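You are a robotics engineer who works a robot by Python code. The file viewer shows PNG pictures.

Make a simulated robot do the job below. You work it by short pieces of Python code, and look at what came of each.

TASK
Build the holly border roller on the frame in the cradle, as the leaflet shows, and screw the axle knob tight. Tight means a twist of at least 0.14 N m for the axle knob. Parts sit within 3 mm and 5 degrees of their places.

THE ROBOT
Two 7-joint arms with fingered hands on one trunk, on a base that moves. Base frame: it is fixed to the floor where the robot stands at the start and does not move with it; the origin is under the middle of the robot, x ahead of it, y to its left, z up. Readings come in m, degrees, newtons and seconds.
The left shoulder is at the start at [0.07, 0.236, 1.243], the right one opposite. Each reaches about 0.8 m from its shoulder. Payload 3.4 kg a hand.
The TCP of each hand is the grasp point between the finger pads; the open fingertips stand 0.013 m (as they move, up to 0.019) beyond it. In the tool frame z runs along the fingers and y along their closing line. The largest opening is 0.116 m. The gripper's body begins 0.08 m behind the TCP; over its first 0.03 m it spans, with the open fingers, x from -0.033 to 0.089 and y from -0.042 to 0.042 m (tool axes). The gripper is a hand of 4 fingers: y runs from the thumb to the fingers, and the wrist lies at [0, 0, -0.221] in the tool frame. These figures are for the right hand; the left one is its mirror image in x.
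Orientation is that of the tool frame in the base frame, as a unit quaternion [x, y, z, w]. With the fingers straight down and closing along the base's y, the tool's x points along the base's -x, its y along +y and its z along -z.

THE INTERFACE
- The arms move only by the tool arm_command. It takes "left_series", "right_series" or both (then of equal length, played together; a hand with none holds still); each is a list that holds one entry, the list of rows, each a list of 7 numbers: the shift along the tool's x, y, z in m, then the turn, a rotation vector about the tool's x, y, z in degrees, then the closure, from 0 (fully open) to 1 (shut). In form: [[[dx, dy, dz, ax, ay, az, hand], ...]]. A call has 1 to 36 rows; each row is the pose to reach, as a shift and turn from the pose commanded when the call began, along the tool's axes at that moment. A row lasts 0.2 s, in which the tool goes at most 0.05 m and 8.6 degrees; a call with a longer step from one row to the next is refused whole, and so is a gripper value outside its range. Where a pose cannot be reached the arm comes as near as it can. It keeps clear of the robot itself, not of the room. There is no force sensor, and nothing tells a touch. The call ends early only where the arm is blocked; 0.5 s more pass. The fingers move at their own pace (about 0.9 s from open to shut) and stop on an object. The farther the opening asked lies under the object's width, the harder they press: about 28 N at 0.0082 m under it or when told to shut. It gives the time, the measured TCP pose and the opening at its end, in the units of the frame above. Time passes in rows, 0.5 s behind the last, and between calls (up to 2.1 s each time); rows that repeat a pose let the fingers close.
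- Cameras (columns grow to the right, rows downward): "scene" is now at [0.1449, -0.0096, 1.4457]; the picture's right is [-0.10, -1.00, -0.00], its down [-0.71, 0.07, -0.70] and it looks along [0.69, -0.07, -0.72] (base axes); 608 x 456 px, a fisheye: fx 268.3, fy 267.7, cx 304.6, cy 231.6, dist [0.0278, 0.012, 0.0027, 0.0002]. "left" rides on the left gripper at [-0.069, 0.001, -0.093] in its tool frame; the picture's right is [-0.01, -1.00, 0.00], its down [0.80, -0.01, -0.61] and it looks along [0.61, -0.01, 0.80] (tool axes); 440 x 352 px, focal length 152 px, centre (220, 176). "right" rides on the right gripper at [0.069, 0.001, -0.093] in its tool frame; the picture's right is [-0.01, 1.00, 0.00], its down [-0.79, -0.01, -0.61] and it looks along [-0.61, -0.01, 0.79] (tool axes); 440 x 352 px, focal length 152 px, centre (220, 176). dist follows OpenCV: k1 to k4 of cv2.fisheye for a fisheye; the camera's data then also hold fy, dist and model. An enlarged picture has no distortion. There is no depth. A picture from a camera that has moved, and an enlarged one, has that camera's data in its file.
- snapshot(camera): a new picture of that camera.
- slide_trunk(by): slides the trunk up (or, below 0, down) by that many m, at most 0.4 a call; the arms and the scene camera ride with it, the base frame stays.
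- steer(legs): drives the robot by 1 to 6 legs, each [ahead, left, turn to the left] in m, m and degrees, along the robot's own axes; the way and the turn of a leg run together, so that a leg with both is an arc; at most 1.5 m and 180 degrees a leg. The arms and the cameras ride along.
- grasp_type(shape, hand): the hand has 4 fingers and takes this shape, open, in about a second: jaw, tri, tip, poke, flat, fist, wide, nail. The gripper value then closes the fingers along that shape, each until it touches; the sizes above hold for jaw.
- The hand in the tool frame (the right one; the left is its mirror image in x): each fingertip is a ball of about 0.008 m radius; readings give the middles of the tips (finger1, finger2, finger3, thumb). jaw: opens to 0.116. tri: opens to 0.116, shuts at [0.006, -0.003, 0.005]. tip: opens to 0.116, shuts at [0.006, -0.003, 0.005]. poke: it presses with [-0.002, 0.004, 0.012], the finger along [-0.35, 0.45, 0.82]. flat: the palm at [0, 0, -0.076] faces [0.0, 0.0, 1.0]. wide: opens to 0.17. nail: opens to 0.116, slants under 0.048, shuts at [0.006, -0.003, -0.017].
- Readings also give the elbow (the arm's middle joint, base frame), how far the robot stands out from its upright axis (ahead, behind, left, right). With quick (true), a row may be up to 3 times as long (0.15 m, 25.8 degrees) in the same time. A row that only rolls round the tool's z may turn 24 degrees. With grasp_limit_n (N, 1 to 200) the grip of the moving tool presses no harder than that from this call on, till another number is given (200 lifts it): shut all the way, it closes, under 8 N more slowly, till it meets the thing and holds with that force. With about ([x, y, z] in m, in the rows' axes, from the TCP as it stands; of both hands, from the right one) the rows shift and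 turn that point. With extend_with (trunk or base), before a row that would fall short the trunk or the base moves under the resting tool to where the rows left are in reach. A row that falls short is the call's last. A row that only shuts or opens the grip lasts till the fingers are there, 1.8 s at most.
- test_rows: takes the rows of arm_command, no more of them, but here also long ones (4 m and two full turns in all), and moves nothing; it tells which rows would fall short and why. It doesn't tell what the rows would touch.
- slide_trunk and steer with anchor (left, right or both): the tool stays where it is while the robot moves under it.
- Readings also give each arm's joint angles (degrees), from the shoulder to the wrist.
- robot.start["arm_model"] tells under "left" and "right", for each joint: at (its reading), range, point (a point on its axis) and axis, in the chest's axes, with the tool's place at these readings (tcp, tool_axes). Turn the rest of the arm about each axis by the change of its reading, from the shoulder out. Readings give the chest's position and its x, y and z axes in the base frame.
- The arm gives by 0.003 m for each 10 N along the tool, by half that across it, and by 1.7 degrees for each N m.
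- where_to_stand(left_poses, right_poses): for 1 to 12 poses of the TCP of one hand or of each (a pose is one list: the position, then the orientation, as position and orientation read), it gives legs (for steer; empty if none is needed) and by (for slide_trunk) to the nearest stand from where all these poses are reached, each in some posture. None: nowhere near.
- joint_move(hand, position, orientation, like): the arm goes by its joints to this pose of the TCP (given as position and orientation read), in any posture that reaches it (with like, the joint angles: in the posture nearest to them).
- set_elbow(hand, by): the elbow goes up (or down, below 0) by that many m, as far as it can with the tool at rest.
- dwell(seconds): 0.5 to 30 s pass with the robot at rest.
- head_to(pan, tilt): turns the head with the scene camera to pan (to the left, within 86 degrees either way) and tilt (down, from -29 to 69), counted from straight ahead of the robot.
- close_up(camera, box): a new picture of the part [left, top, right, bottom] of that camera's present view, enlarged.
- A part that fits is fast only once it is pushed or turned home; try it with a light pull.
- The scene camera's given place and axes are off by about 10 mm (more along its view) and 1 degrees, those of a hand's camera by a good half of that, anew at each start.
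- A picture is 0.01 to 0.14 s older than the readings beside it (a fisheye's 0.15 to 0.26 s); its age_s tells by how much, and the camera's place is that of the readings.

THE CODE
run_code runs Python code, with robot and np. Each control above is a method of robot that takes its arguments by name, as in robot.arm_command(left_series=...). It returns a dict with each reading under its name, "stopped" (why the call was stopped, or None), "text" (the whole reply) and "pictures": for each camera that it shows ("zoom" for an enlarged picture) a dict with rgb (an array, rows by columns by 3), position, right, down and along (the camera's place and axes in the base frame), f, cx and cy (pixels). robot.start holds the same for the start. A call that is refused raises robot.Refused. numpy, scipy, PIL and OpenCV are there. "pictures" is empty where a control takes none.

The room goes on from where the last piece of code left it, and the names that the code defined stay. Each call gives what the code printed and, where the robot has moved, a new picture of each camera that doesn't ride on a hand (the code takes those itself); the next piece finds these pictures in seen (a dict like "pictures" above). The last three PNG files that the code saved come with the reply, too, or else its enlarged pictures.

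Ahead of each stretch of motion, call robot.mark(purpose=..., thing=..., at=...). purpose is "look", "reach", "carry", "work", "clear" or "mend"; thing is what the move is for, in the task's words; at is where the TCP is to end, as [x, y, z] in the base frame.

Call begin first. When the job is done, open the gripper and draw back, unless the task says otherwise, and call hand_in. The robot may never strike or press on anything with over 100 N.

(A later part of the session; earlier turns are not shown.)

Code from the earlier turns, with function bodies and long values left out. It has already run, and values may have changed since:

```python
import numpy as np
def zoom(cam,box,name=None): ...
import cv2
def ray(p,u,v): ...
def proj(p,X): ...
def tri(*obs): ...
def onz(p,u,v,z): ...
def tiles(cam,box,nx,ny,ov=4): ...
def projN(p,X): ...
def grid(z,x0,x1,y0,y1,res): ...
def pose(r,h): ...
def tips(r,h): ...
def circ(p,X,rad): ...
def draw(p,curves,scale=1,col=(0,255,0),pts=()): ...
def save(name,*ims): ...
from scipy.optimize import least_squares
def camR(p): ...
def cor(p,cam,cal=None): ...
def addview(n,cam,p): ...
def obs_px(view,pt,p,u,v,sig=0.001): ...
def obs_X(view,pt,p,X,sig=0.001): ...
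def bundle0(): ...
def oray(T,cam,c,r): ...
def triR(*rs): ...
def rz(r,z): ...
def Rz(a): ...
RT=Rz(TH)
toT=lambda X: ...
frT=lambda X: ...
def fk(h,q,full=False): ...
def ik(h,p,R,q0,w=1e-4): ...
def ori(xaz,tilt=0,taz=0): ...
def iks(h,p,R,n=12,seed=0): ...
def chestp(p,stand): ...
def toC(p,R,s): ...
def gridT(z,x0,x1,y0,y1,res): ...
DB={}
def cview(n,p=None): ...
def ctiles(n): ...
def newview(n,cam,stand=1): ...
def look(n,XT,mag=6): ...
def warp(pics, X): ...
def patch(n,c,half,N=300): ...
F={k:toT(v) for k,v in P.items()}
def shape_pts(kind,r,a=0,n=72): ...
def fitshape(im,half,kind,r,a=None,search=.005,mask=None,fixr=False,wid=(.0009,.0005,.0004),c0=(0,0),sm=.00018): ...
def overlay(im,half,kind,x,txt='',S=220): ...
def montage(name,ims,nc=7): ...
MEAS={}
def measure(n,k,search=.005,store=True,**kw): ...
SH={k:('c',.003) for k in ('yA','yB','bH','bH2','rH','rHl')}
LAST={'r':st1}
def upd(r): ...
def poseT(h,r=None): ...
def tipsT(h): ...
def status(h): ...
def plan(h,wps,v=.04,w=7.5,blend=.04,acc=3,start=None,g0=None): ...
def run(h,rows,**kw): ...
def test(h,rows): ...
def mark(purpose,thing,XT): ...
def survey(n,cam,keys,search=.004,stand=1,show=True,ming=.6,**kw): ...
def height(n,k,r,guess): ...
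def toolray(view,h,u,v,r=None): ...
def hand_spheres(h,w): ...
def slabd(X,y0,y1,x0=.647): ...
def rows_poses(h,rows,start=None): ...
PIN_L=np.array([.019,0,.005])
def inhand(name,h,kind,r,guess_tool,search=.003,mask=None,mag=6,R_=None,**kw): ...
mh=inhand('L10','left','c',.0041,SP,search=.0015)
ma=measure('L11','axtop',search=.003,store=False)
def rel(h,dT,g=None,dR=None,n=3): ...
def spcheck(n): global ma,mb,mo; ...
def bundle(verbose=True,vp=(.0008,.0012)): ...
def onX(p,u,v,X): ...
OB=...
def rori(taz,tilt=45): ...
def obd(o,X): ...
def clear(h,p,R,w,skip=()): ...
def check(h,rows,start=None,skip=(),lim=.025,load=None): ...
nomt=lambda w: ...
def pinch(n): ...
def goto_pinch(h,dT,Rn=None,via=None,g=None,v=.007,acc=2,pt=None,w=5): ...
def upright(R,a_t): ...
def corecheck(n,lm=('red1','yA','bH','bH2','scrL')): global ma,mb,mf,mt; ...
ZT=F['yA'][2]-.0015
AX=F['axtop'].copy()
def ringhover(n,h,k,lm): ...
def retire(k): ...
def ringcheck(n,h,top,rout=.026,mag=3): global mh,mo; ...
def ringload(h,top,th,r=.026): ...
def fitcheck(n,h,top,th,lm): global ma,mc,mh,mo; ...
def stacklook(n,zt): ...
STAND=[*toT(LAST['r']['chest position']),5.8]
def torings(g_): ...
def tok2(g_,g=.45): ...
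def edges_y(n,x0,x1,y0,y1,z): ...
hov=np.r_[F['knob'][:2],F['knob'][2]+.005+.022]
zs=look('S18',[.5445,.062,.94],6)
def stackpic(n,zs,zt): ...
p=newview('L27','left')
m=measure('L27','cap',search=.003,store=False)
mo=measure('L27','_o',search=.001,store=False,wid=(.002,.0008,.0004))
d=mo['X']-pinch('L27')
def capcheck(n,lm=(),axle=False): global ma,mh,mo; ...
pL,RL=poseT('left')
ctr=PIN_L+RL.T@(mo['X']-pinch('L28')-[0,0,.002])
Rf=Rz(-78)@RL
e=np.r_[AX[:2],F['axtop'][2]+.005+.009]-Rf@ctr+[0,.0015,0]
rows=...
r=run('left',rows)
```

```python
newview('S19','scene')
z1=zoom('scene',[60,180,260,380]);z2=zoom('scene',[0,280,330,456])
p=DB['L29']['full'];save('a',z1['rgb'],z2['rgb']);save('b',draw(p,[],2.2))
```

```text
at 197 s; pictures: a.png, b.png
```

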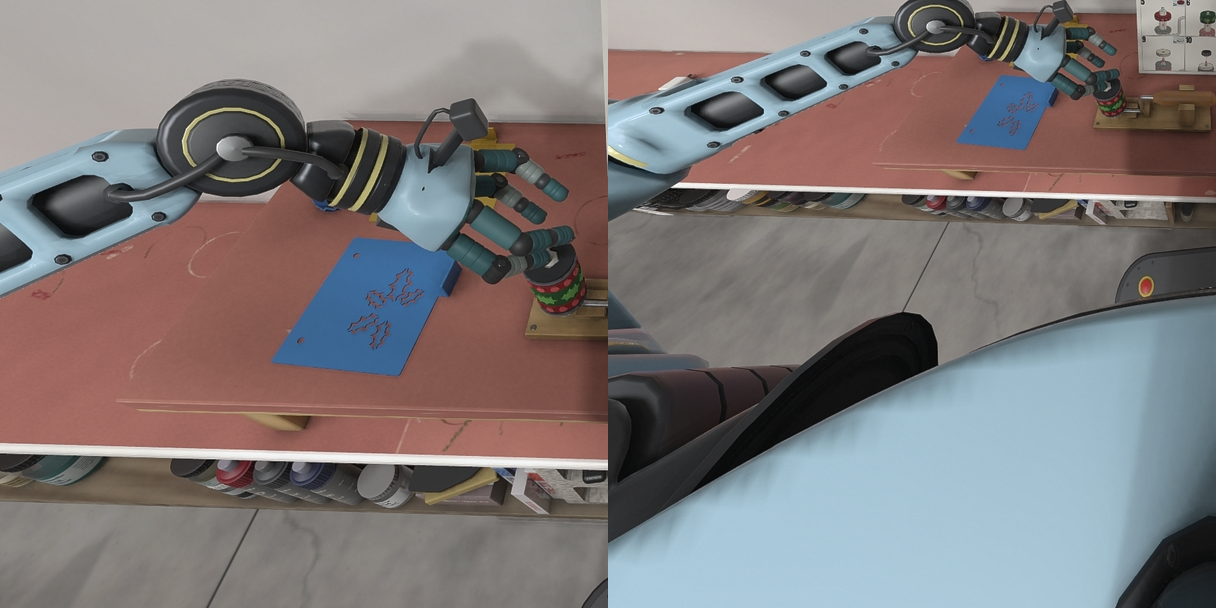

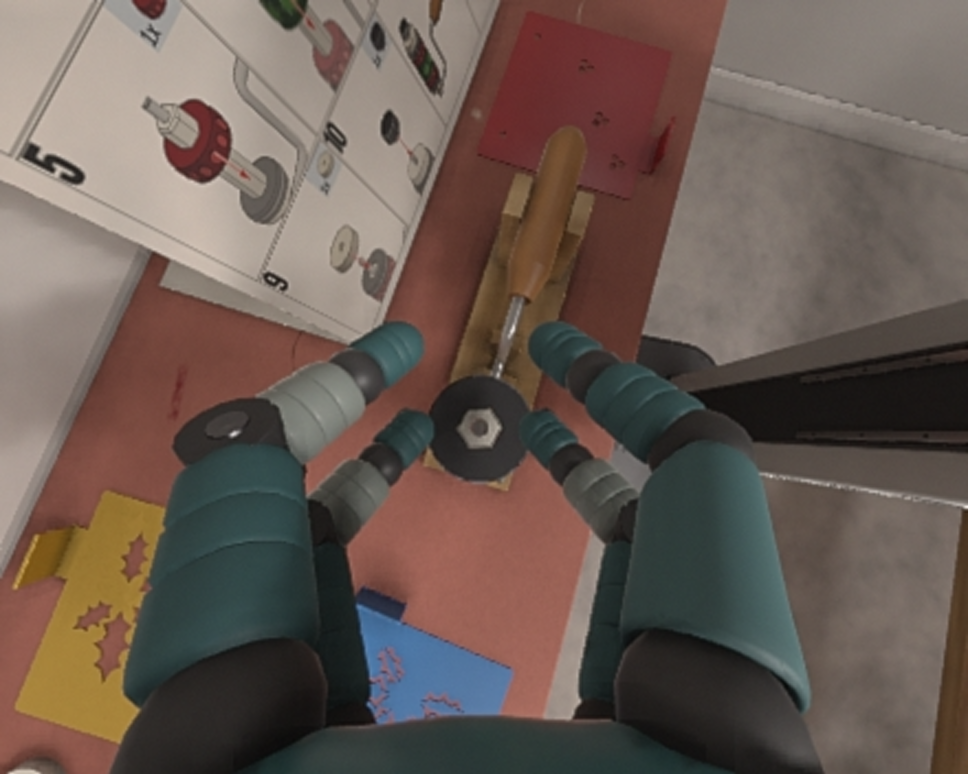

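```python
z1=zoom('left',[0,294,73,352]);c=cview('L29',z1);save('a',draw(z1,[],2))
print(toT(onz(cview('L29',p),30/2.2,770/2.2,.869)),F['cap_old'],proj(cview('L29',p),frT(F['cap_old']))*2.2)
```

```text
[0.7758 0.3812 0.869 ] [0.7875 0.4305 0.8689] [-18.7779 843.1393]
at 197 s; pictures: a.png
```

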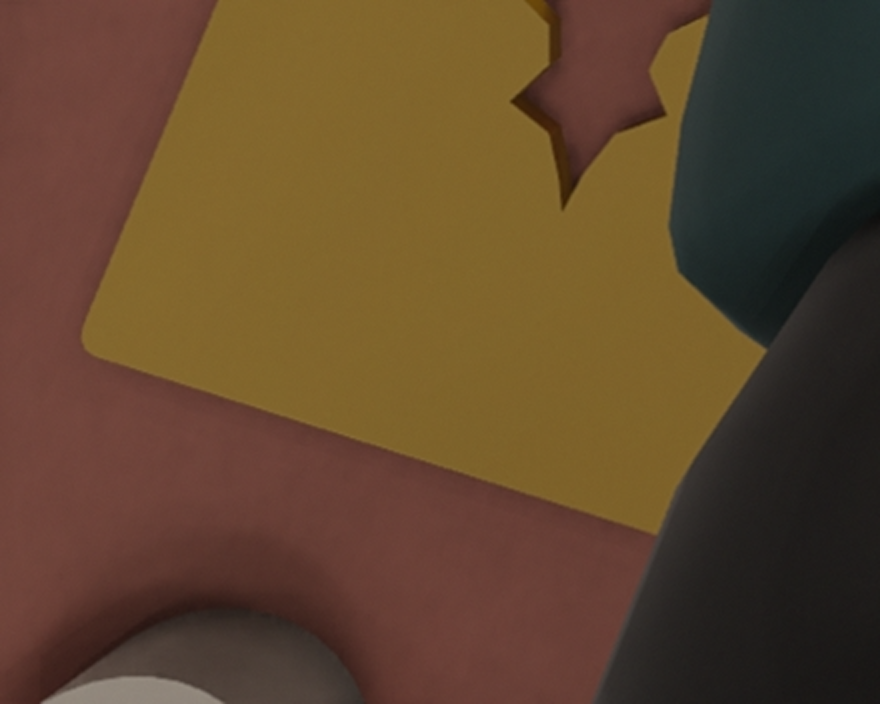

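```python
survey('S19','scene',['bH','bH2','scrL','scrR','rH','rHl']);bundle(0)
tp=tipsT('left');zs=look('S19',tp.mean(0),6);cs=cview('S19',zs)
o=draw(cs,[circ(cs,frT(t),.008) for t in tp],4);u,v=(proj(cs,frT(tp.mean(0)))*4).astype(int)
zt=zoom('left',[165,140,270,224]);ct=cview('L29',zt);pc=pinch('L29');pL,RL=poseT('left')
nm=nomt(.0315);o2=draw(ct,[circ(ct,frT(pc+RL@(t-PIN_L)),.008) for t in nm],2)
save('a',o[v-400:v+400,u-400:u+400],o2)
tr_=tipsT('right');zs2=look('S19',tr_.mean(0),6);save('b',draw(zs2,[],1.6))
```

```text
at 197 s; pictures: a.png, b.png
```

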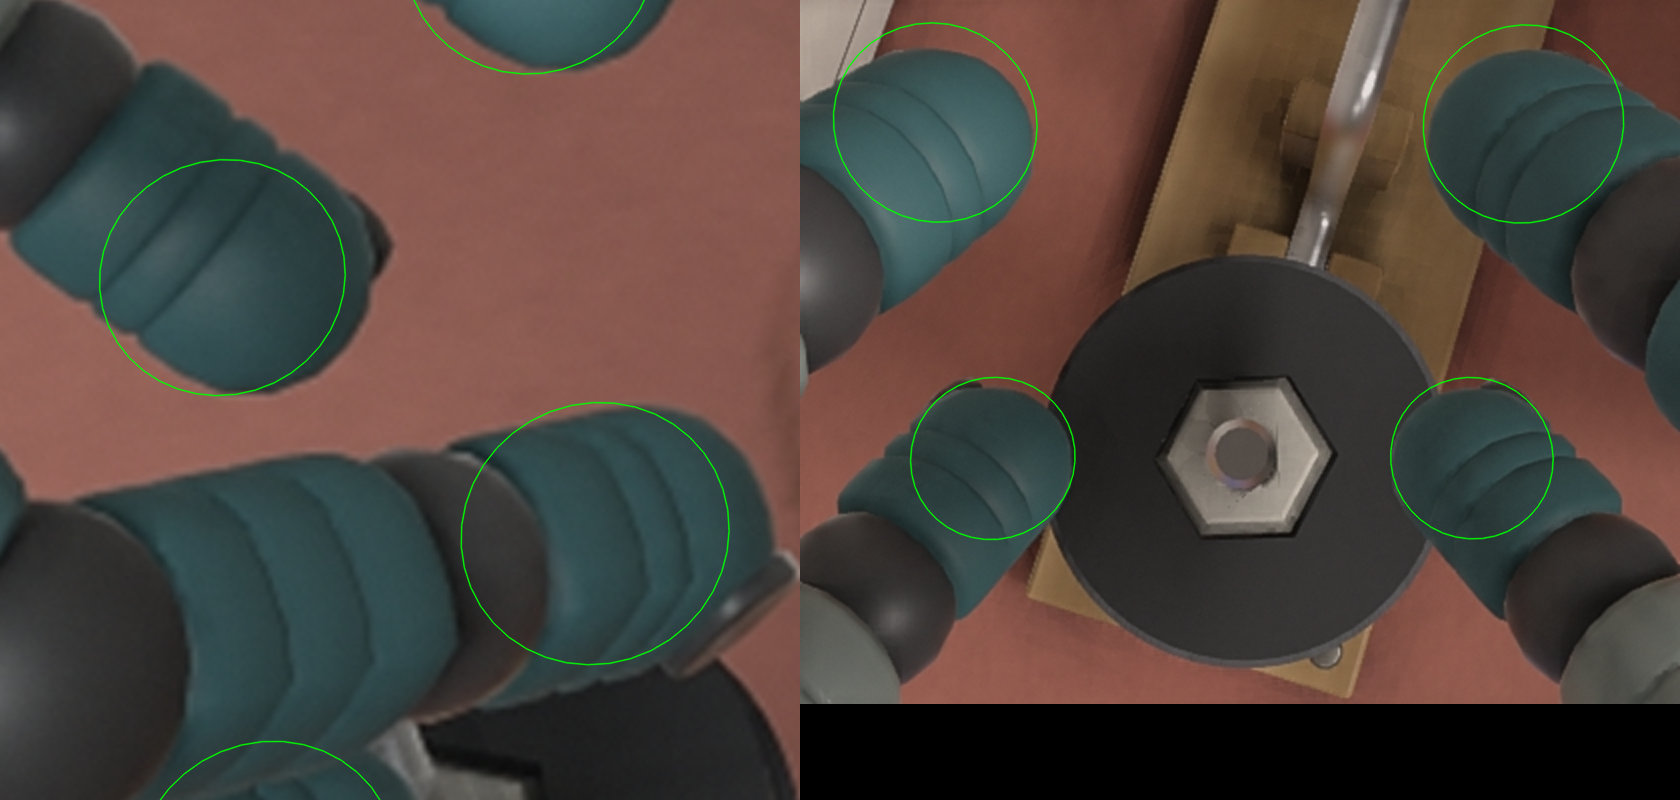

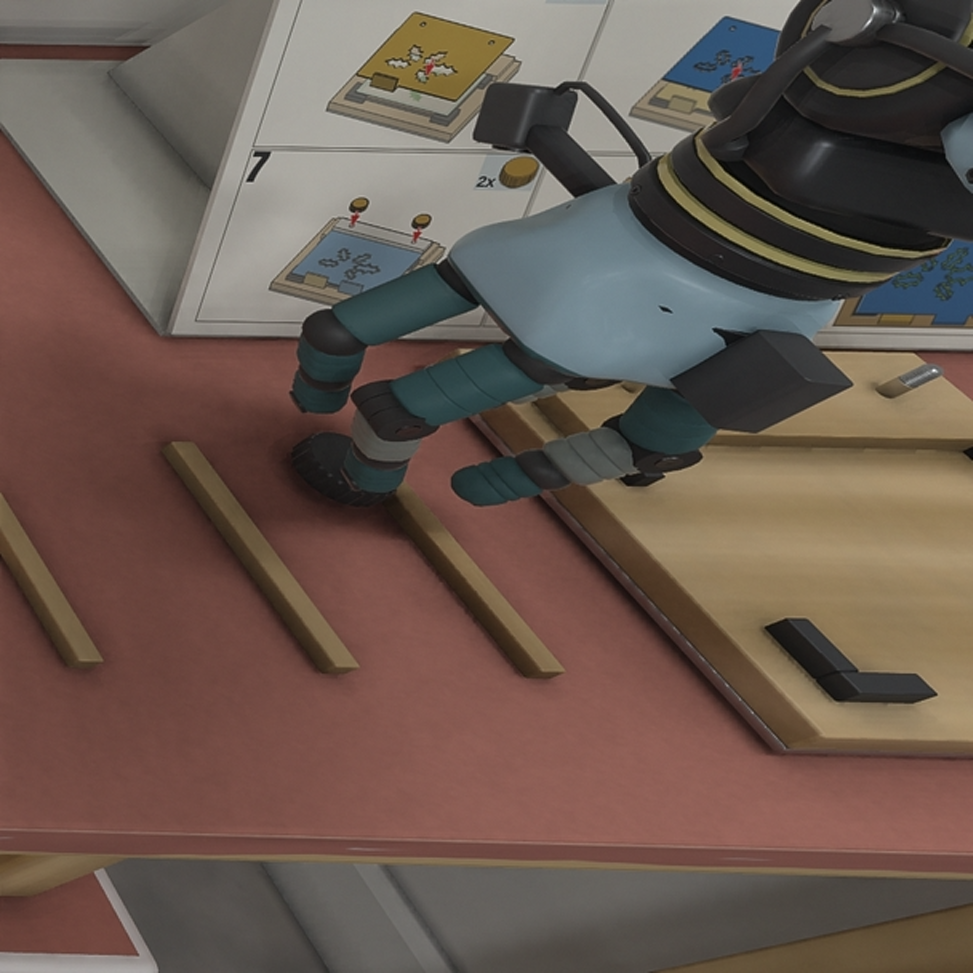

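```python
c=cview('L29',z1)
ptsb=np.array([toT(onz(c,u/2,v/2,ZT)) for u,v in ((60,688),(110,651),(160,622),(225,607),(280,617),(330,650),(358,692))])
ptst=np.array([toT(onz(c,u/2,v/2,.869)) for u,v in ((50,700),(90,684),(135,676),(180,683),(222,701))])
for pts in (ptsb[2:],ptst):
    s_=least_squares(lambda x:np.linalg.norm(pts[:,:2]-x,axis=1)-.023,[.78,.405]);print(s_.x,s_.fun.round(4))
F['cap']=np.r_[s_.x,.869];OB['cap']=('cyl',F['cap'],.023);OB['blue']=('cyl',F['blue'],.026)
qL=np.array([73,53,-91,52,-87,26,-92.])
for tl_ in (58,62,66):
    for g_ in (165,175,185,195):
        R=ori(g_,tl_,g_);p_=np.r_[F['cap'][:2],ZT+.008]-R@PIN_L;cl_=clear('left',p_,R,.06,skip=('cap',));q,e1=ik('left',*toC(p_,R,STAND),qL)
        print(tl_,g_,{k:round(float(v),4) for k,v in cl_.items() if v<.02},q.round(0),round(e1,4))
for i_ in (95,105,115):
    R=ori(i_,62,i_);q,e1=ik('left',*toC(np.r_[AX[:2],1.0]-R@PIN_L,R,STAND),np.array(LAST['r']['left_joint angles']));print(i_,q.round(0),e1)
```

```text
[0.7731 0.4039] [-0.0001  0.0001  0.      0.     -0.0001]
[0.7726 0.4038] [ 0.     -0.      0.0001 -0.0001  0.    ]
58 165 {'table': 0.0141, 'blue': 0.0167} [  49.   55.  -57.   54.  -57.   30. -150.] 0.0
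58 175 {'table': 0.0141, 'blue': 0.0159} [  56.   60.  -75.   65.  -72.   14. -120.] 0.0
58 185 {'table': 0.0141, 'blue': 0.01} [  52.   60.  -69.   71. -131.   17.  -59.] 0.0
58 195 {'table': 0.0141, 'blue': 0.0045} [  46.   58.  -61.   75. -155.   28.  -35.] 0.0
62 165 {'table': 0.0122, 'blue': 0.0133} [  43.   54.  -49.   54.  -55.   29. -157.] 0.0
62 175 {'table': 0.0122, 'blue': 0.0125} [  47.   60.  -63.   65.  -69.   12. -129.] 0.0
62 185 {'table': 0.0122, 'blue': 0.0071} [  40.   58.  -53.   72. -138.   15.  -60.] 0.0
62 195 {'table': 0.0122, 'blue': 0.0019} [  31.   52.  -39.   76. -162.   28.  -43.] 0.0
66 165 {'table': 0.0102, 'blue': 0.0079} [  37.   52.  -39.   54.  -53.   30. -164.] 0.0
66 175 {'table': 0.0102, 'blue': 0.0081} [  37.   57.  -48.   65.  -66.   12. -139.] 0.0
66 185 {'table': 0.0102, 'blue': 0.0041} [  29.   54.  -38.   73. -140.   14.  -68.] 0.0
66 195 {'table': 0.0102, 'blue': -0.0008} [  19.   35.   -9.   77. -162.   28.  -71.] 0.0
95 [  70.   74.  -80.  115.  -40.   51. -164.] 1.0989702938529444e-07
105 [  71.   79.  -84.  123.  -45.   40. -157.] 1.1669615237697625e-07
115 [  74.   84.  -88.  131.  -55.   28. -143.] 9.908350013674996e-08
at 197 s; pictures: none, as the robot has not moved
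```

```python
pL,RL=poseT('left');Rg=ori(168,63,168);hov=np.r_[F['cap'][:2],F['cap'][2]+.022]-Rg@PIN_L
rows=plan('left',[(pL+[.012,.04,.012],RL,.55),([.68,.29,.98],ori(145,55,145),.47),(hov+[-.008,-.008,.025],Rg,.47),(hov,Rg,.47)],v=[.025,.04,.035,.014])
check('left',rows);dn=rows[-1][:];dn[:3]=list(np.array(dn[:3])+RL.T@[0,0,-.024]);test('left',rows+[dn])
mark('mend','white end cap',hov);r=run('left',rows);print(np.array(r['left_fingertips']))
p=newview('L30','left');ims=survey('L30','left',['blue','yB','yA'],search=.005);bundle(0)
look('L30',F['cap'],3.5);look('L30',F['cap'],6);SH['_o']=('c',.023);F['_o']=F['cap'].copy();mo=measure('L30','_o',search=.004,store=False);F['cap']=mo['X'].copy();m=measure('L30','cap',search=.001,store=False)
print(m['X'],m['r'],mo['X'],mo['r'],mo['good'],'cap-pinch',mo['X']-pinch('L30'),'blue moved?',MEAS.get(('L30','blue'),{}).get('X'),F['blue'])
save('a',draw(p,[],1.7,pts=[proj(cview('L30',p),frT(pinch('L30')))]),np.vstack([m['im'],mo['im']]))
print('cap height',height('L30','cap',.023,.009))
```

```text
clearance {'axle': 0.019, 'cap': 0.0191}
18 rows: every row is in reach
left fingertips at the last pose, as now bent (base frame): [[0.611, 0.661, 0.901], [0.594, 0.659, 0.867], [0.6, 0.611, 0.867], [0.617, 0.613, 0.901]]
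left t 201.0 T [0.7768 0.403  0.9108] xaz 167.5 z [ 0.8726 -0.1849 -0.4521] w 0.0606 q [58.5, 62.9, -77.0, 62.6, -30.7, 18.5, -162.7] chest z 1.1897
[[-0.0187  0.0382  0.0051]
 [ 0.0188  0.0374  0.005 ]
 [ 0.0187 -0.0378  0.0053]
 [-0.0181 -0.0388  0.005 ]]
dropped L30 yB
[0.7725 0.4031 0.869 ] 0.004276685137637665 [0.7725 0.4031 0.869 ] 0.02288509284041208 0.90625 cap-pinch [-0.0003 -0.0009 -0.0225] blue moved? [0.7058 0.4173 0.8738] [0.7067 0.4163 0.8737]
cap height 0.0074000000000000055
at 201 s; pictures: scene, a.png
```

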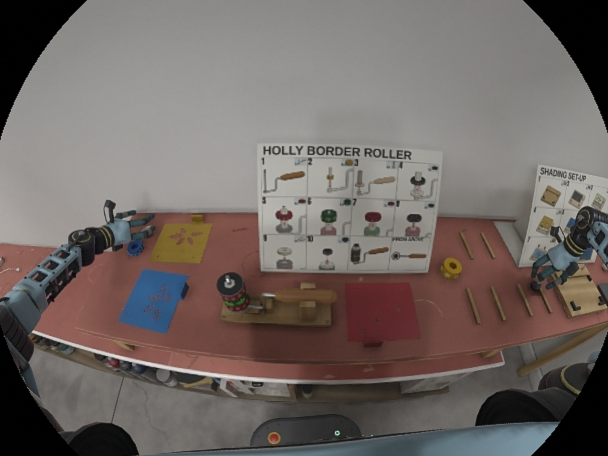

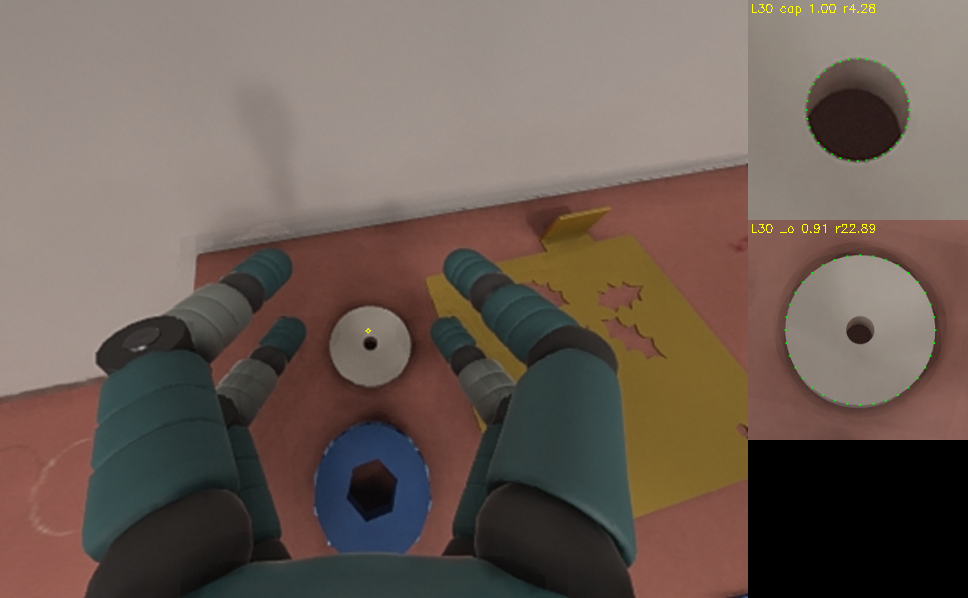

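```python
d=mo['X']-pinch('L30');d[2]-=.003;print(d)
rows,e=goto_pinch('left',d,via=[0,0,.012]);rows=rows+[rows[-1][:6]+[.54],rows[-1][:6]+[.72]]
mark('mend','white end cap',e);r=run('left',rows,grasp_limit_n=12);print(np.array(r['left_fingertips']),r['chest position'],'pinch z',(poseT('left')[0]+poseT('left')[1]@PIN_L))
capcheck('L31');retire('cap')
```

```text
[-0.0003 -0.0009 -0.0255]
left t 204.0 T [0.7756 0.4011 0.8865] xaz 167.8 z [ 0.8728 -0.1839 -0.4521] w 0.0336 q [49.3, 58.8, -65.0, 58.4, -36.3, 20.4, -163.8] chest z 1.1921
[[-0.0194  0.0226  0.0042]
 [ 0.019   0.0297  0.0056]
 [ 0.0187 -0.0283  0.0054]
 [-0.0194 -0.0227  0.0043]] [0.177, -0.0475, 1.1921] pinch z [0.7715 0.402  0.8673]
outer [0.772  0.4027 0.8686] r 22.95 good 0.82
hole [0.772  0.4027 0.8686] r 4.31 good 1.00
pinch [0.7717 0.4029 0.8686] cam [0.7318 0.4099 0.9902] axle model [0.5446 0.0623 0.9935]
at 204 s; pictures: scene, a.png
```

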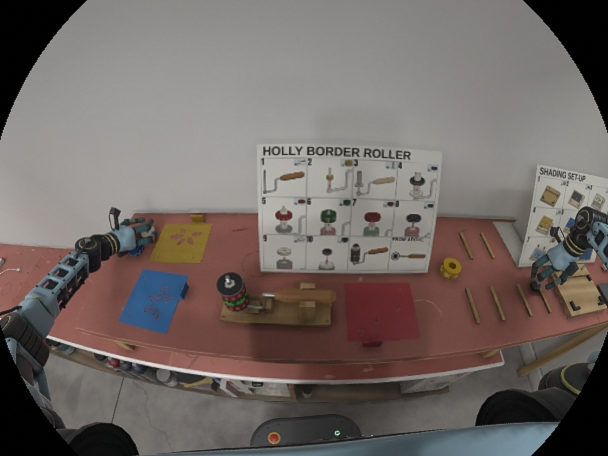

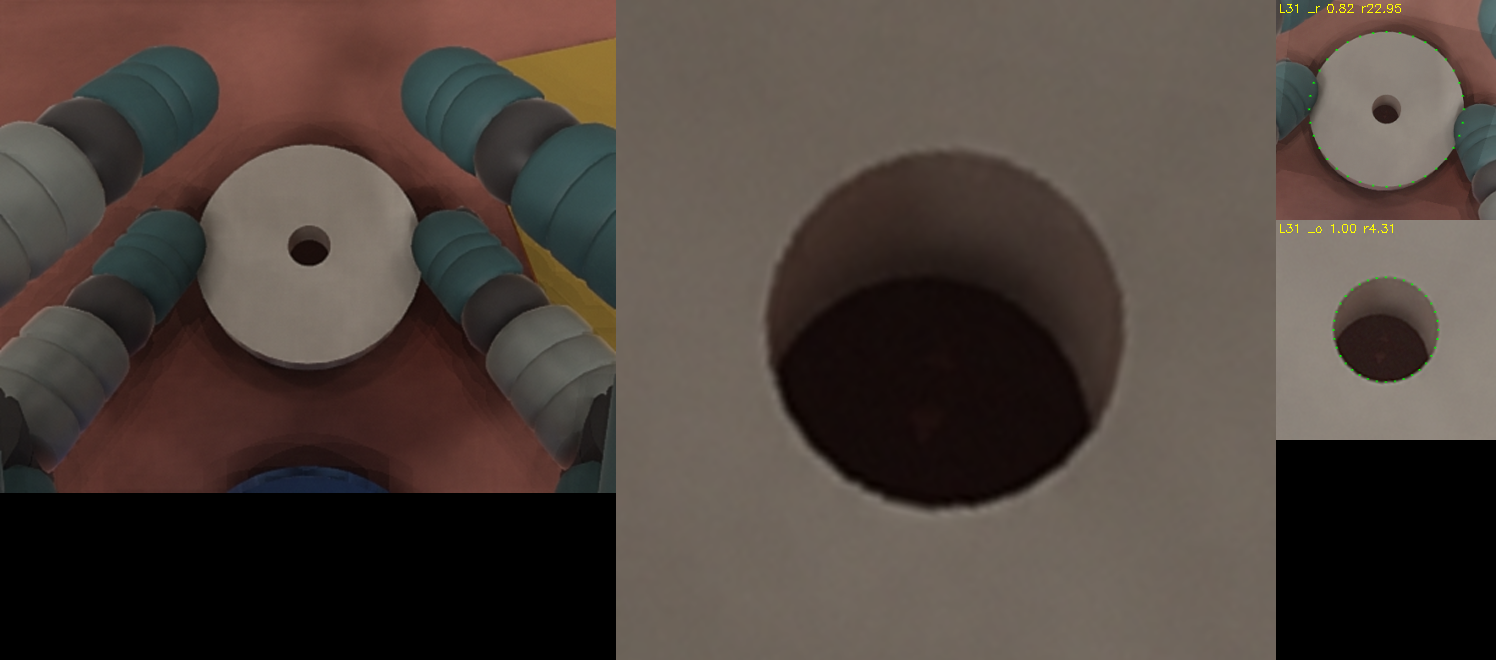

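```python
mark('carry','white end cap',[.546,.056,1.025]);r=run('left',rel('left',[0,0,.012],n=5));print(np.array(r['left_fingertips']))
capcheck('L32')
```

```text
left t 205.6 T [0.7769 0.4011 0.8965] xaz 167.4 z [ 0.8715 -0.1876 -0.4531] w 0.0341 q [51.2, 60.3, -67.0, 60.5, -37.8, 19.7, -160.8] chest z 1.192
[[-0.0183  0.0241  0.0047]
 [ 0.0185  0.0282  0.0051]
 [ 0.0187 -0.0283  0.0054]
 [-0.0196 -0.0241  0.0038]]
outer [0.7728 0.4006 0.8781] r 22.91 good 0.78
hole [0.7729 0.4006 0.8781] r 4.30 good 0.98
pinch [0.7727 0.4007 0.8781] cam [0.7334 0.4075 1.    ] axle model [0.5446 0.0623 0.9935]
at 206 s; pictures: scene, a.png
```

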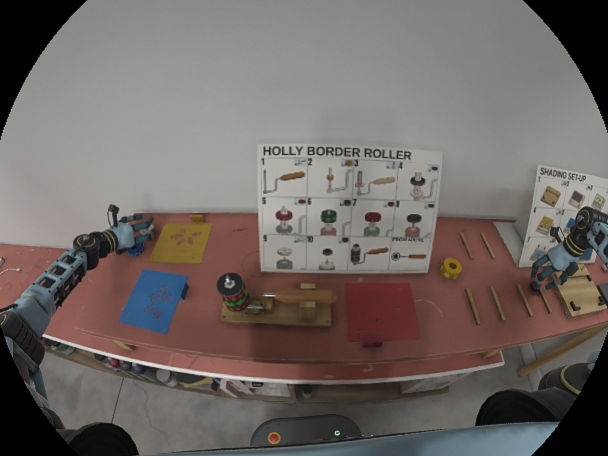

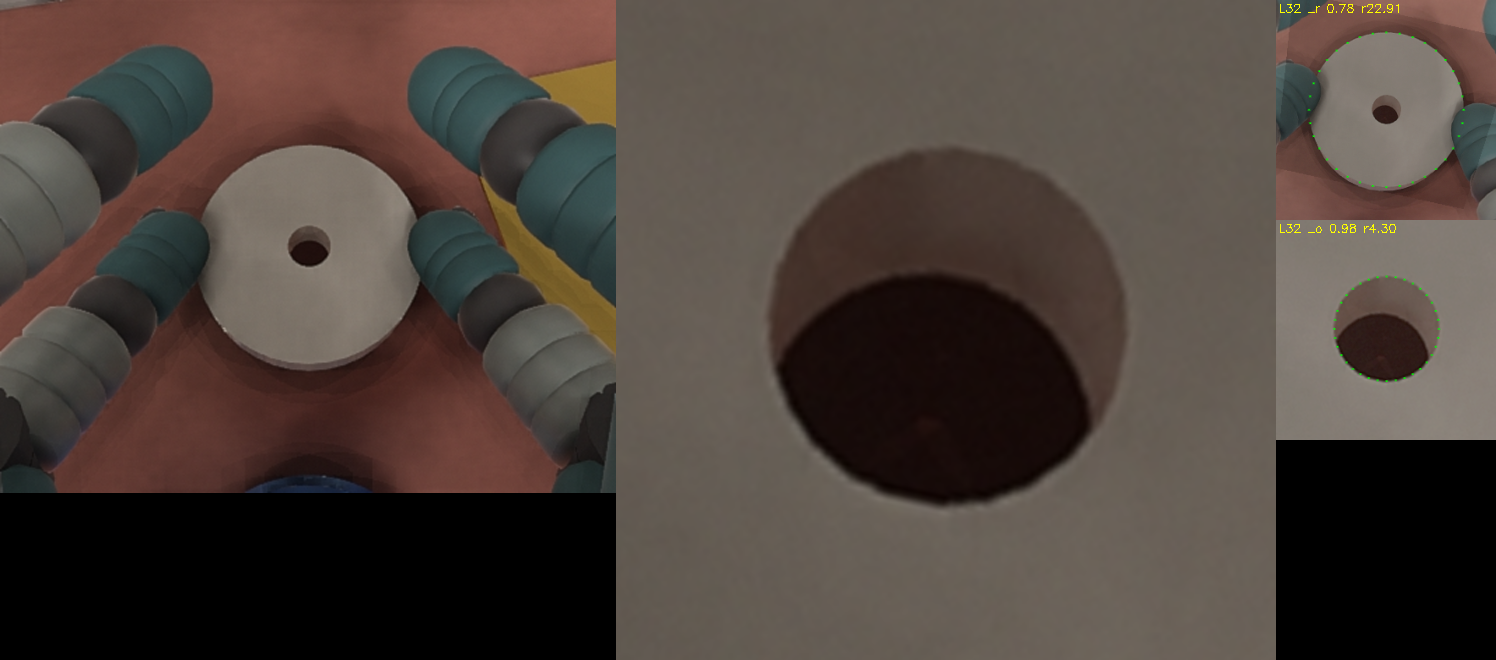

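```python
pL,RL=poseT('left');ctr=PIN_L+RL.T@(mo['X']-pinch('L32')-[0,0,.0004])
Rf=Rz(110-167.4)@RL;e=np.r_[AX[:2],F['axtop'][2]+.005+.009]-Rf@ctr
rows=plan('left',[(pL+[-.004,-.01,.03],RL,None),([.68,.27,.945],Rz(-28)@RL,None),([.59,.14,1.02],Rz(-52)@RL,None),(e+[.006,.012,.022],Rf,None),(e+[0,0,.012],Rf,None),(e,Rf,None)],v=[.014,.028,.028,.022,.01,.007],acc=4)
check('left',rows,load=ringload('left',0,.009,.023));dn=rows[-1][:];dn[:3]=list(np.array(dn[:3])+RL.T@[0,0,-.027]);test('left',rows+[dn])
mark('carry','white end cap',e);r=run('left',rows);print(np.array(r['left_fingertips']))
capcheck('L33',('rH','rHl','scrR'),True)
```

```text
clearance {'table': 0.0224, 'axle': 0.0186, 'blue': 0.0222, 'L_axle': 0.0144, 'L_blue': 0.0191}
27 rows: every row is in reach
left fingertips at the last pose, as now bent (base frame): [[0.525, 0.24, 1.015], [0.517, 0.256, 0.981], [0.474, 0.22, 0.981], [0.487, 0.21, 1.015]]
left t 211.2 T [0.5468 0.0584 1.0275] xaz 111.1 z [ 0.3165 -0.8343 -0.4514] w 0.0341 q [49.3, 82.4, -60.5, 128.1, -50.6, 35.6, -148.8] chest z 1.1905
[[-0.0183  0.0241  0.0047]
 [ 0.0187  0.0265  0.0048]
 [ 0.0185 -0.0272  0.0051]
 [-0.0196 -0.0241  0.0038]]
dropped L33 scrR
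outer [0.5462 0.0616 1.0096] r 23.10 good 0.57
hole [0.5463 0.0614 1.0096] r 4.32 good 0.90
axle [0.5453 0.0619 0.9933] r 2.92 good 0.71
pinch [0.5465 0.0615 1.0096] cam [0.5314 0.0988 1.1313] axle model [0.5446 0.0623 0.9933]
at 211 s; pictures: scene, a.png
```

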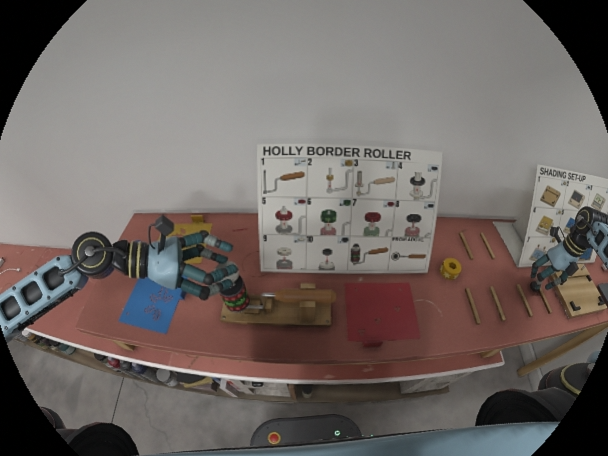

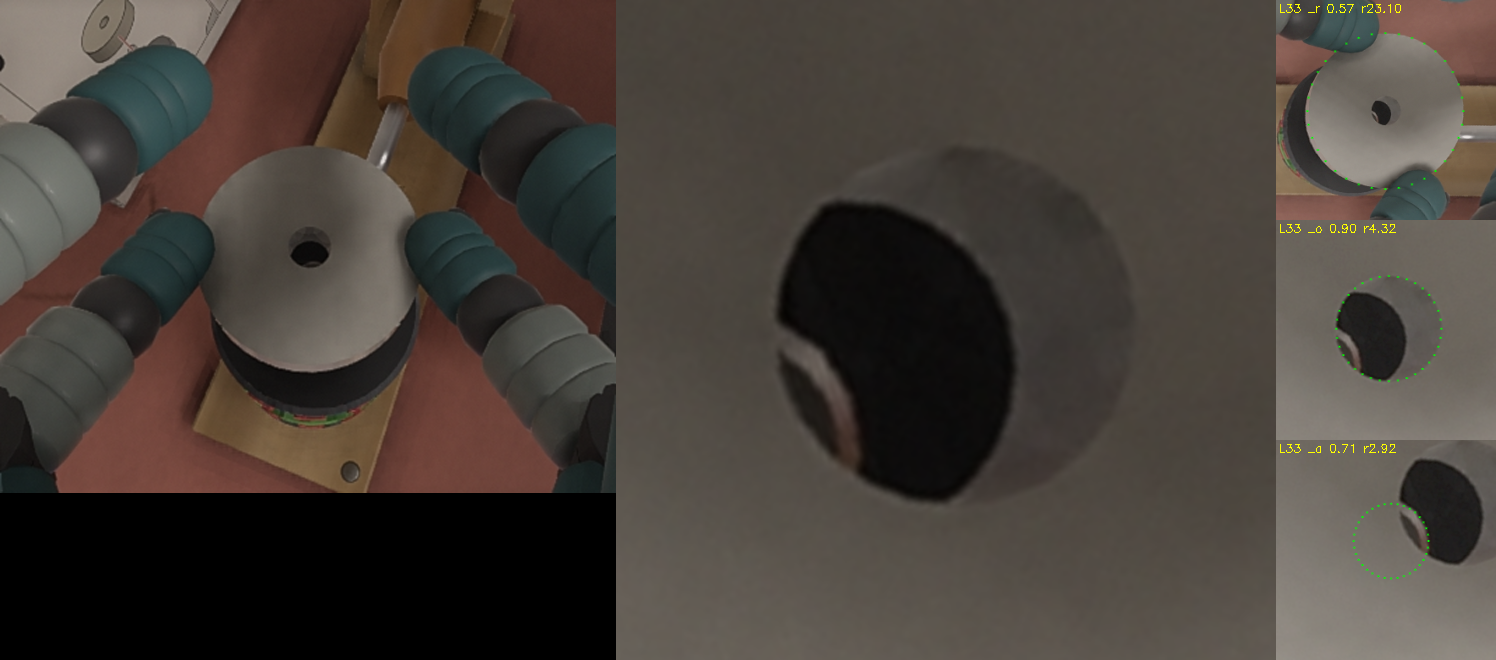

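```python
def capfine(n):
    global mo,mh,ma
    survey(n,'left',['scrL'],search=.003);bundle(0)
    F['_r']=pinch(n);SH['_r']=('c',.023)
    mo=measure(n,'_r',search=.002,store=False,mask=lambda az:np.cos(np.radians(az-291))>.35)
    mo2=measure(n,'_r',search=.002,store=False,mask=lambda az:np.abs(np.cos(np.radians(az-291)))>.45,wid=(.0005,.0004,.0003))
    F['_o']=mo2['X'].copy();SH['_o']=('c',.0043);mh=measure(n,'_o',search=.001,store=False,wid=(.0004,.0003))
    F['_a']=F['axtop'].copy();SH['_a']=('c',.00297);ma=measure(n,'_a',search=.0012,store=False,fixr=True,wid=(.0004,.0003))
    F['_d']=np.r_[F['axtop'][:2],.973];SH['_d']=('c',.0254);md=measure(n,'_d',search=.0012,store=False,fixr=True,mask=lambda az:np.cos(np.radians(az-111))>.3,wid=(.0006,.0004,.0003))
    for nm,m_ in (('far',mo),('outer',mo2),('hole',mh),('axle',ma),('disc',md)): print(nm,m_['X'],'r %.2f good %.2f'%(m_['r']*1e3,m_['good']))
    print('axle model',F['axtop'],'cam',toT(cview(n)['position']),'pinch',pinch(n));montage('b',[m_['im'] for m_ in (mo,mo2,mh,ma,md)],5)
capfine('L33')
```

```text
far [0.5462 0.0612 1.0095] r 22.95 good 0.97
outer [0.5461 0.0612 1.0095] r 22.96 good 0.79
hole [0.5462 0.0611 1.0095] r 4.32 good 0.89
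axle [0.5451 0.0617 0.9933] r 2.97 good 0.71
disc [0.5442 0.0626 0.973 ] r 25.40 good 0.89
axle model [0.5446 0.0623 0.9933] cam [0.5313 0.0985 1.1312] pinch [0.5464 0.0612 1.0095]
at 211 s; pictures: b.png
```

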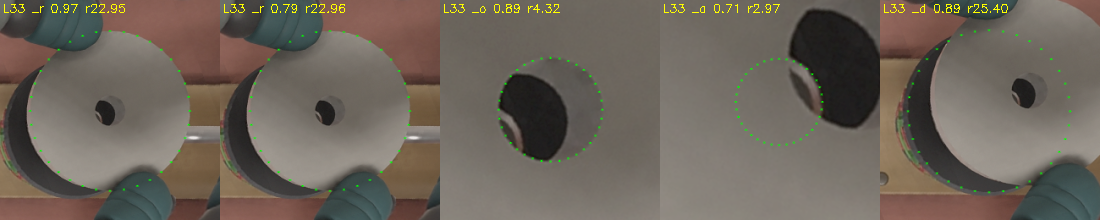

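```python
d=np.array([-.0014,.0009,-.005]);mark('carry','white end cap',poseT('left')[0]+d)
r=run('left',rel('left',d,n=3));print(np.array(r['left_fingertips']))
capcheck('L34',('rH','rHl'),True);capfine('L34')
```

```text
left t 212.1 T [0.5451 0.0589 1.0225] xaz 111.1 z [ 0.3174 -0.8347 -0.4501] w 0.0341 q [48.6, 82.6, -60.8, 128.2, -50.4, 35.1, -149.8] chest z 1.1905
[[-0.0183  0.0241  0.0047]
 [ 0.0187  0.0265  0.0048]
 [ 0.0185 -0.0272  0.0051]
 [-0.0196 -0.0241  0.0038]]
outer [0.5448 0.0609 1.0038] r 22.95 good 0.75
hole [0.5448 0.0609 1.0038] r 4.31 good 0.80
axle [0.5459 0.0595 0.9934] r 3.04 good 0.59
pinch [0.545  0.0609 1.0038] cam [0.5299 0.0983 1.1255] axle model [0.5446 0.0623 0.9934]
far [0.5445 0.0616 1.0044] r 22.96 good 1.00
outer [0.5444 0.0616 1.0044] r 22.96 good 0.75
hole [0.5445 0.0616 1.0044] r 4.33 good 0.78
axle [0.5448 0.0616 0.9934] r 2.97 good 0.54
disc [0.5443 0.0623 0.973 ] r 25.40 good 0.74
axle model [0.5446 0.0623 0.9934] cam [0.5295 0.0989 1.1262] pinch [0.5447 0.0616 1.0044]
at 212 s; pictures: scene, a.png, b.png
```

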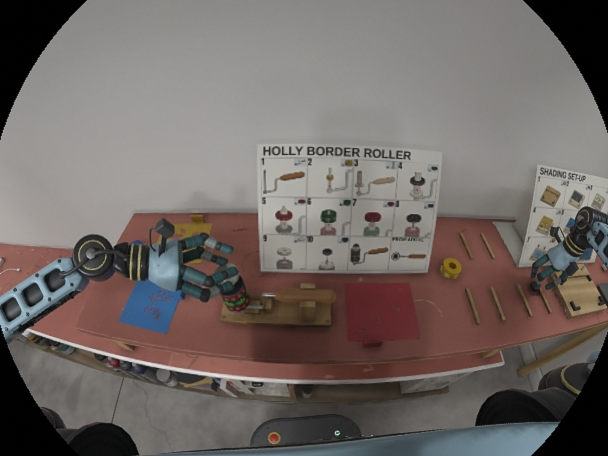

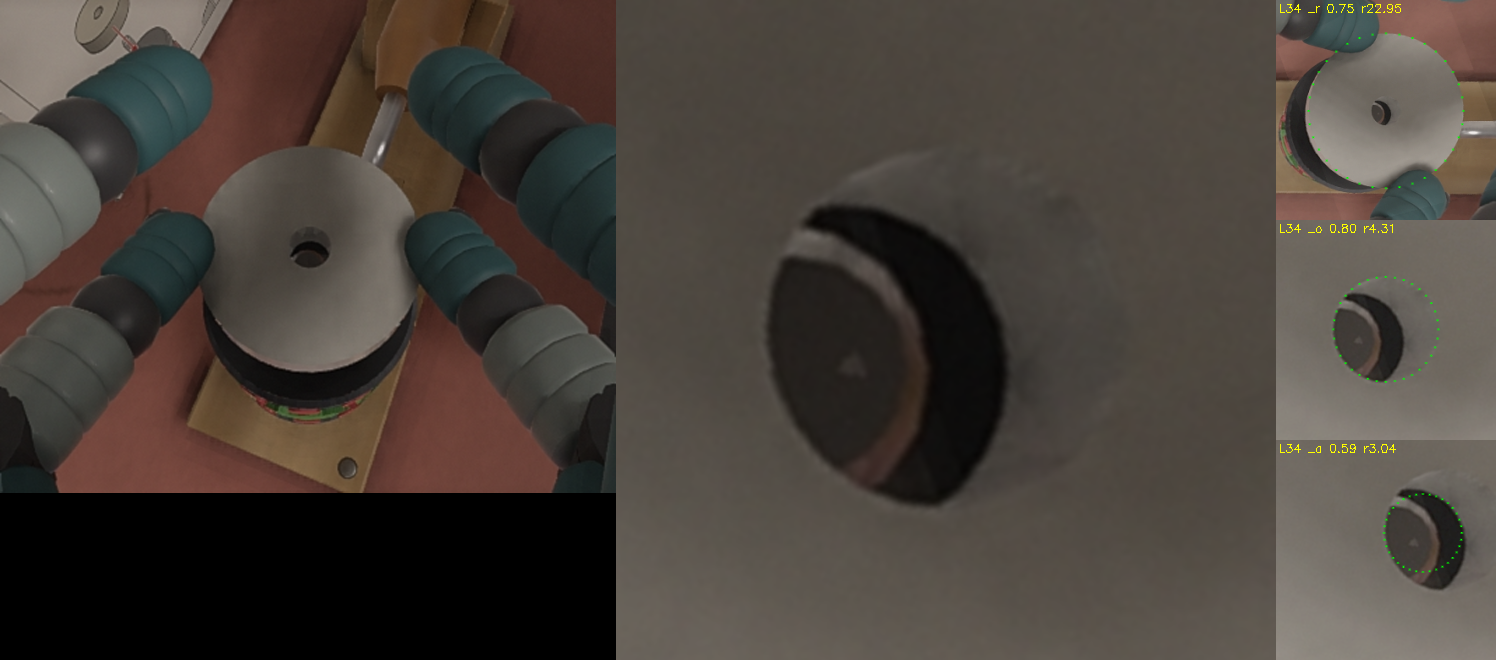

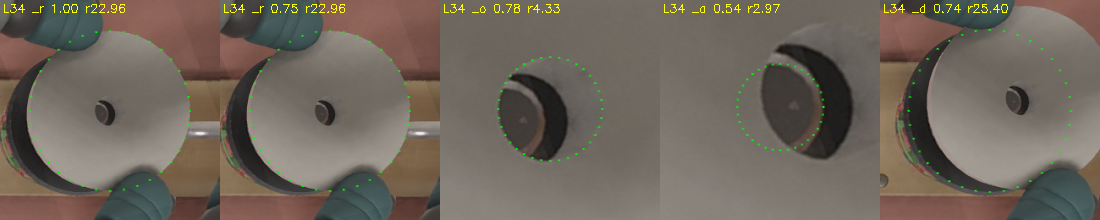

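```python
d=np.array([-.0001,.0005,-.008]);rows,e=goto_pinch('left',d,via=[0,0,.0072],v=[.001,.0025])
mark('carry','white end cap',e);r=run('left',rows);print(np.array(r['left_fingertips']),r['chest position'])
capcheck('L35',('rH','rHl'),True);capfine('L35')
```

```text
left t 213.8 T [0.5464 0.0593 1.0136] xaz 111.1 z [ 0.3174 -0.8347 -0.4501] w 0.0341 q [47.5, 82.3, -61.3, 127.7, -50.2, 34.5, -151.5] chest z 1.1905
[[-0.0183  0.0241  0.0047]
 [ 0.0187  0.0265  0.0048]
 [ 0.0185 -0.0272  0.0051]
 [-0.0196 -0.0241  0.0038]] [0.1768, -0.0479, 1.1905]
outer [0.5446 0.0622 0.9961] r 22.95 good 0.75
hole [0.5446 0.0622 0.9961] r 4.33 good 0.89
axle [0.5447 0.0623 0.9934] r 2.96 good 0.71
pinch [0.5448 0.0623 0.9961] cam [0.5295 0.0995 1.1178] axle model [0.5446 0.0623 0.9934]
far [0.5447 0.062  0.9959] r 22.94 good 1.00
outer [0.5446 0.062  0.9959] r 22.96 good 0.79
hole [0.5447 0.062  0.9959] r 4.33 good 1.00
axle [0.5448 0.0621 0.9934] r 2.97 good 0.75
disc [0.5433 0.0638 0.973 ] r 25.40 good 0.68
axle model [0.5446 0.0623 0.9934] cam [0.5296 0.0992 1.1176] pinch [0.5449 0.062  0.9959]
at 214 s; pictures: scene, a.png, b.png
```

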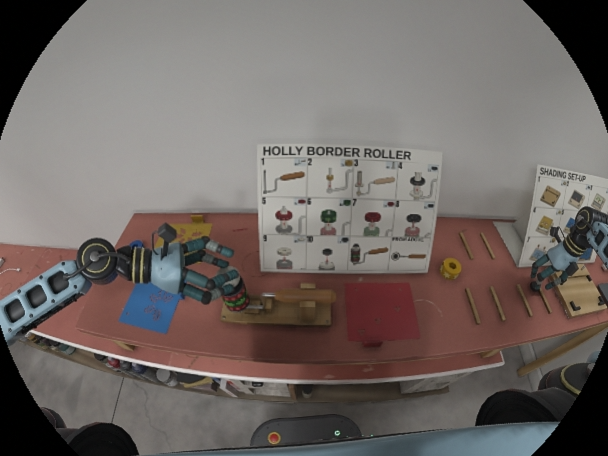

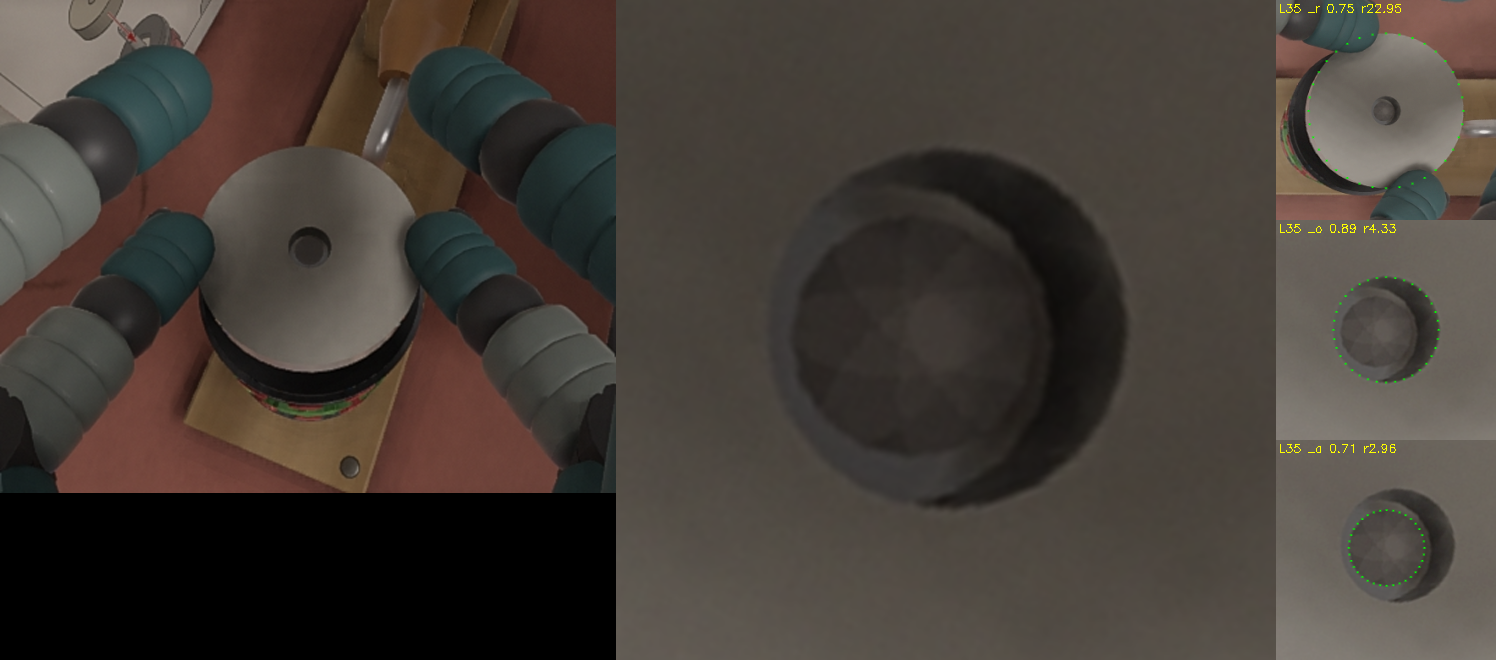

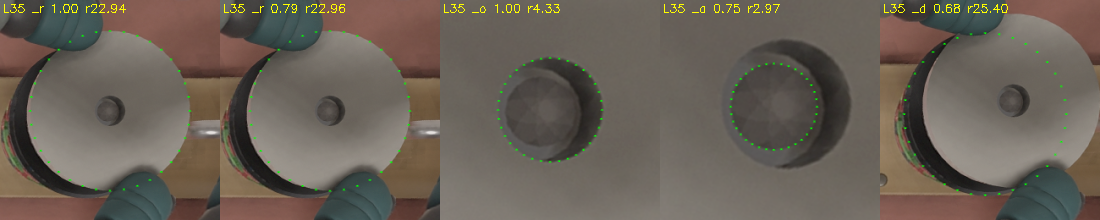

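```python
d=np.array([0,0,-.0133]);mark('carry','white end cap',poseT('left')[0]+d)
r=run('left',rel('left',d,n=5));print(np.array(r['left_fingertips']),r['chest position'])
capcheck('L36',('rH','rHl','scrL'),True)
OB['stack']=('cyl',np.r_[AX[:2],.973],.026);OB['capon']=('cyl',np.r_[AX[:2],.982],.023)
pL,RL=poseT('left');u=Rz(113)@[1,0,0];Rp=ori(120,72,120);park=np.r_[AX[:2]+(Rz(120)@[.135,0,0])[:2],.94]-Rp@PIN_L
rows=[[0,0,0,0,0,0,.47]]+plan('left',[(pL+u*.02+[0,0,.004],RL,.46),(pL+u*.06+[0,0,0],RL,.46),(park,Rp,.46)],v=[.012,.022,.025],g0=.47)
check('left',rows);test('left',rows)
```

```text
left t 215.4 T [0.5461 0.0595 1.0015] xaz 111.1 z [ 0.3174 -0.8347 -0.4501] w 0.034 q [45.8, 81.6, -62.0, 126.8, -50.2, 33.6, -153.7] chest z 1.1904
[[-0.0183  0.0241  0.0047]
 [ 0.0187  0.0265  0.0048]
 [ 0.0185 -0.0272  0.0051]
 [-0.0196 -0.0241  0.0038]] [0.1767, -0.0479, 1.1904]
outer [0.5446 0.0626 0.9822] r 23.07 good 0.68
hole [0.5449 0.0629 0.9822] r 4.05 good 0.55
axle [0.5448 0.0623 0.9933] r 3.12 good 0.70
pinch [0.5445 0.0622 0.9822] cam [0.5293 0.0996 1.1039] axle model [0.5446 0.0623 0.9933]
clearance {'corep': 0.0247, 'stack': 0.0075, 'capon': 0.0073}
12 rows: every row is in reach
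left fingertips at the last pose, as now bent (base frame): [[0.416, 0.337, 0.976], [0.409, 0.346, 0.939], [0.374, 0.306, 0.939], [0.384, 0.301, 0.976]]
at 215 s; pictures: scene, a.png
```

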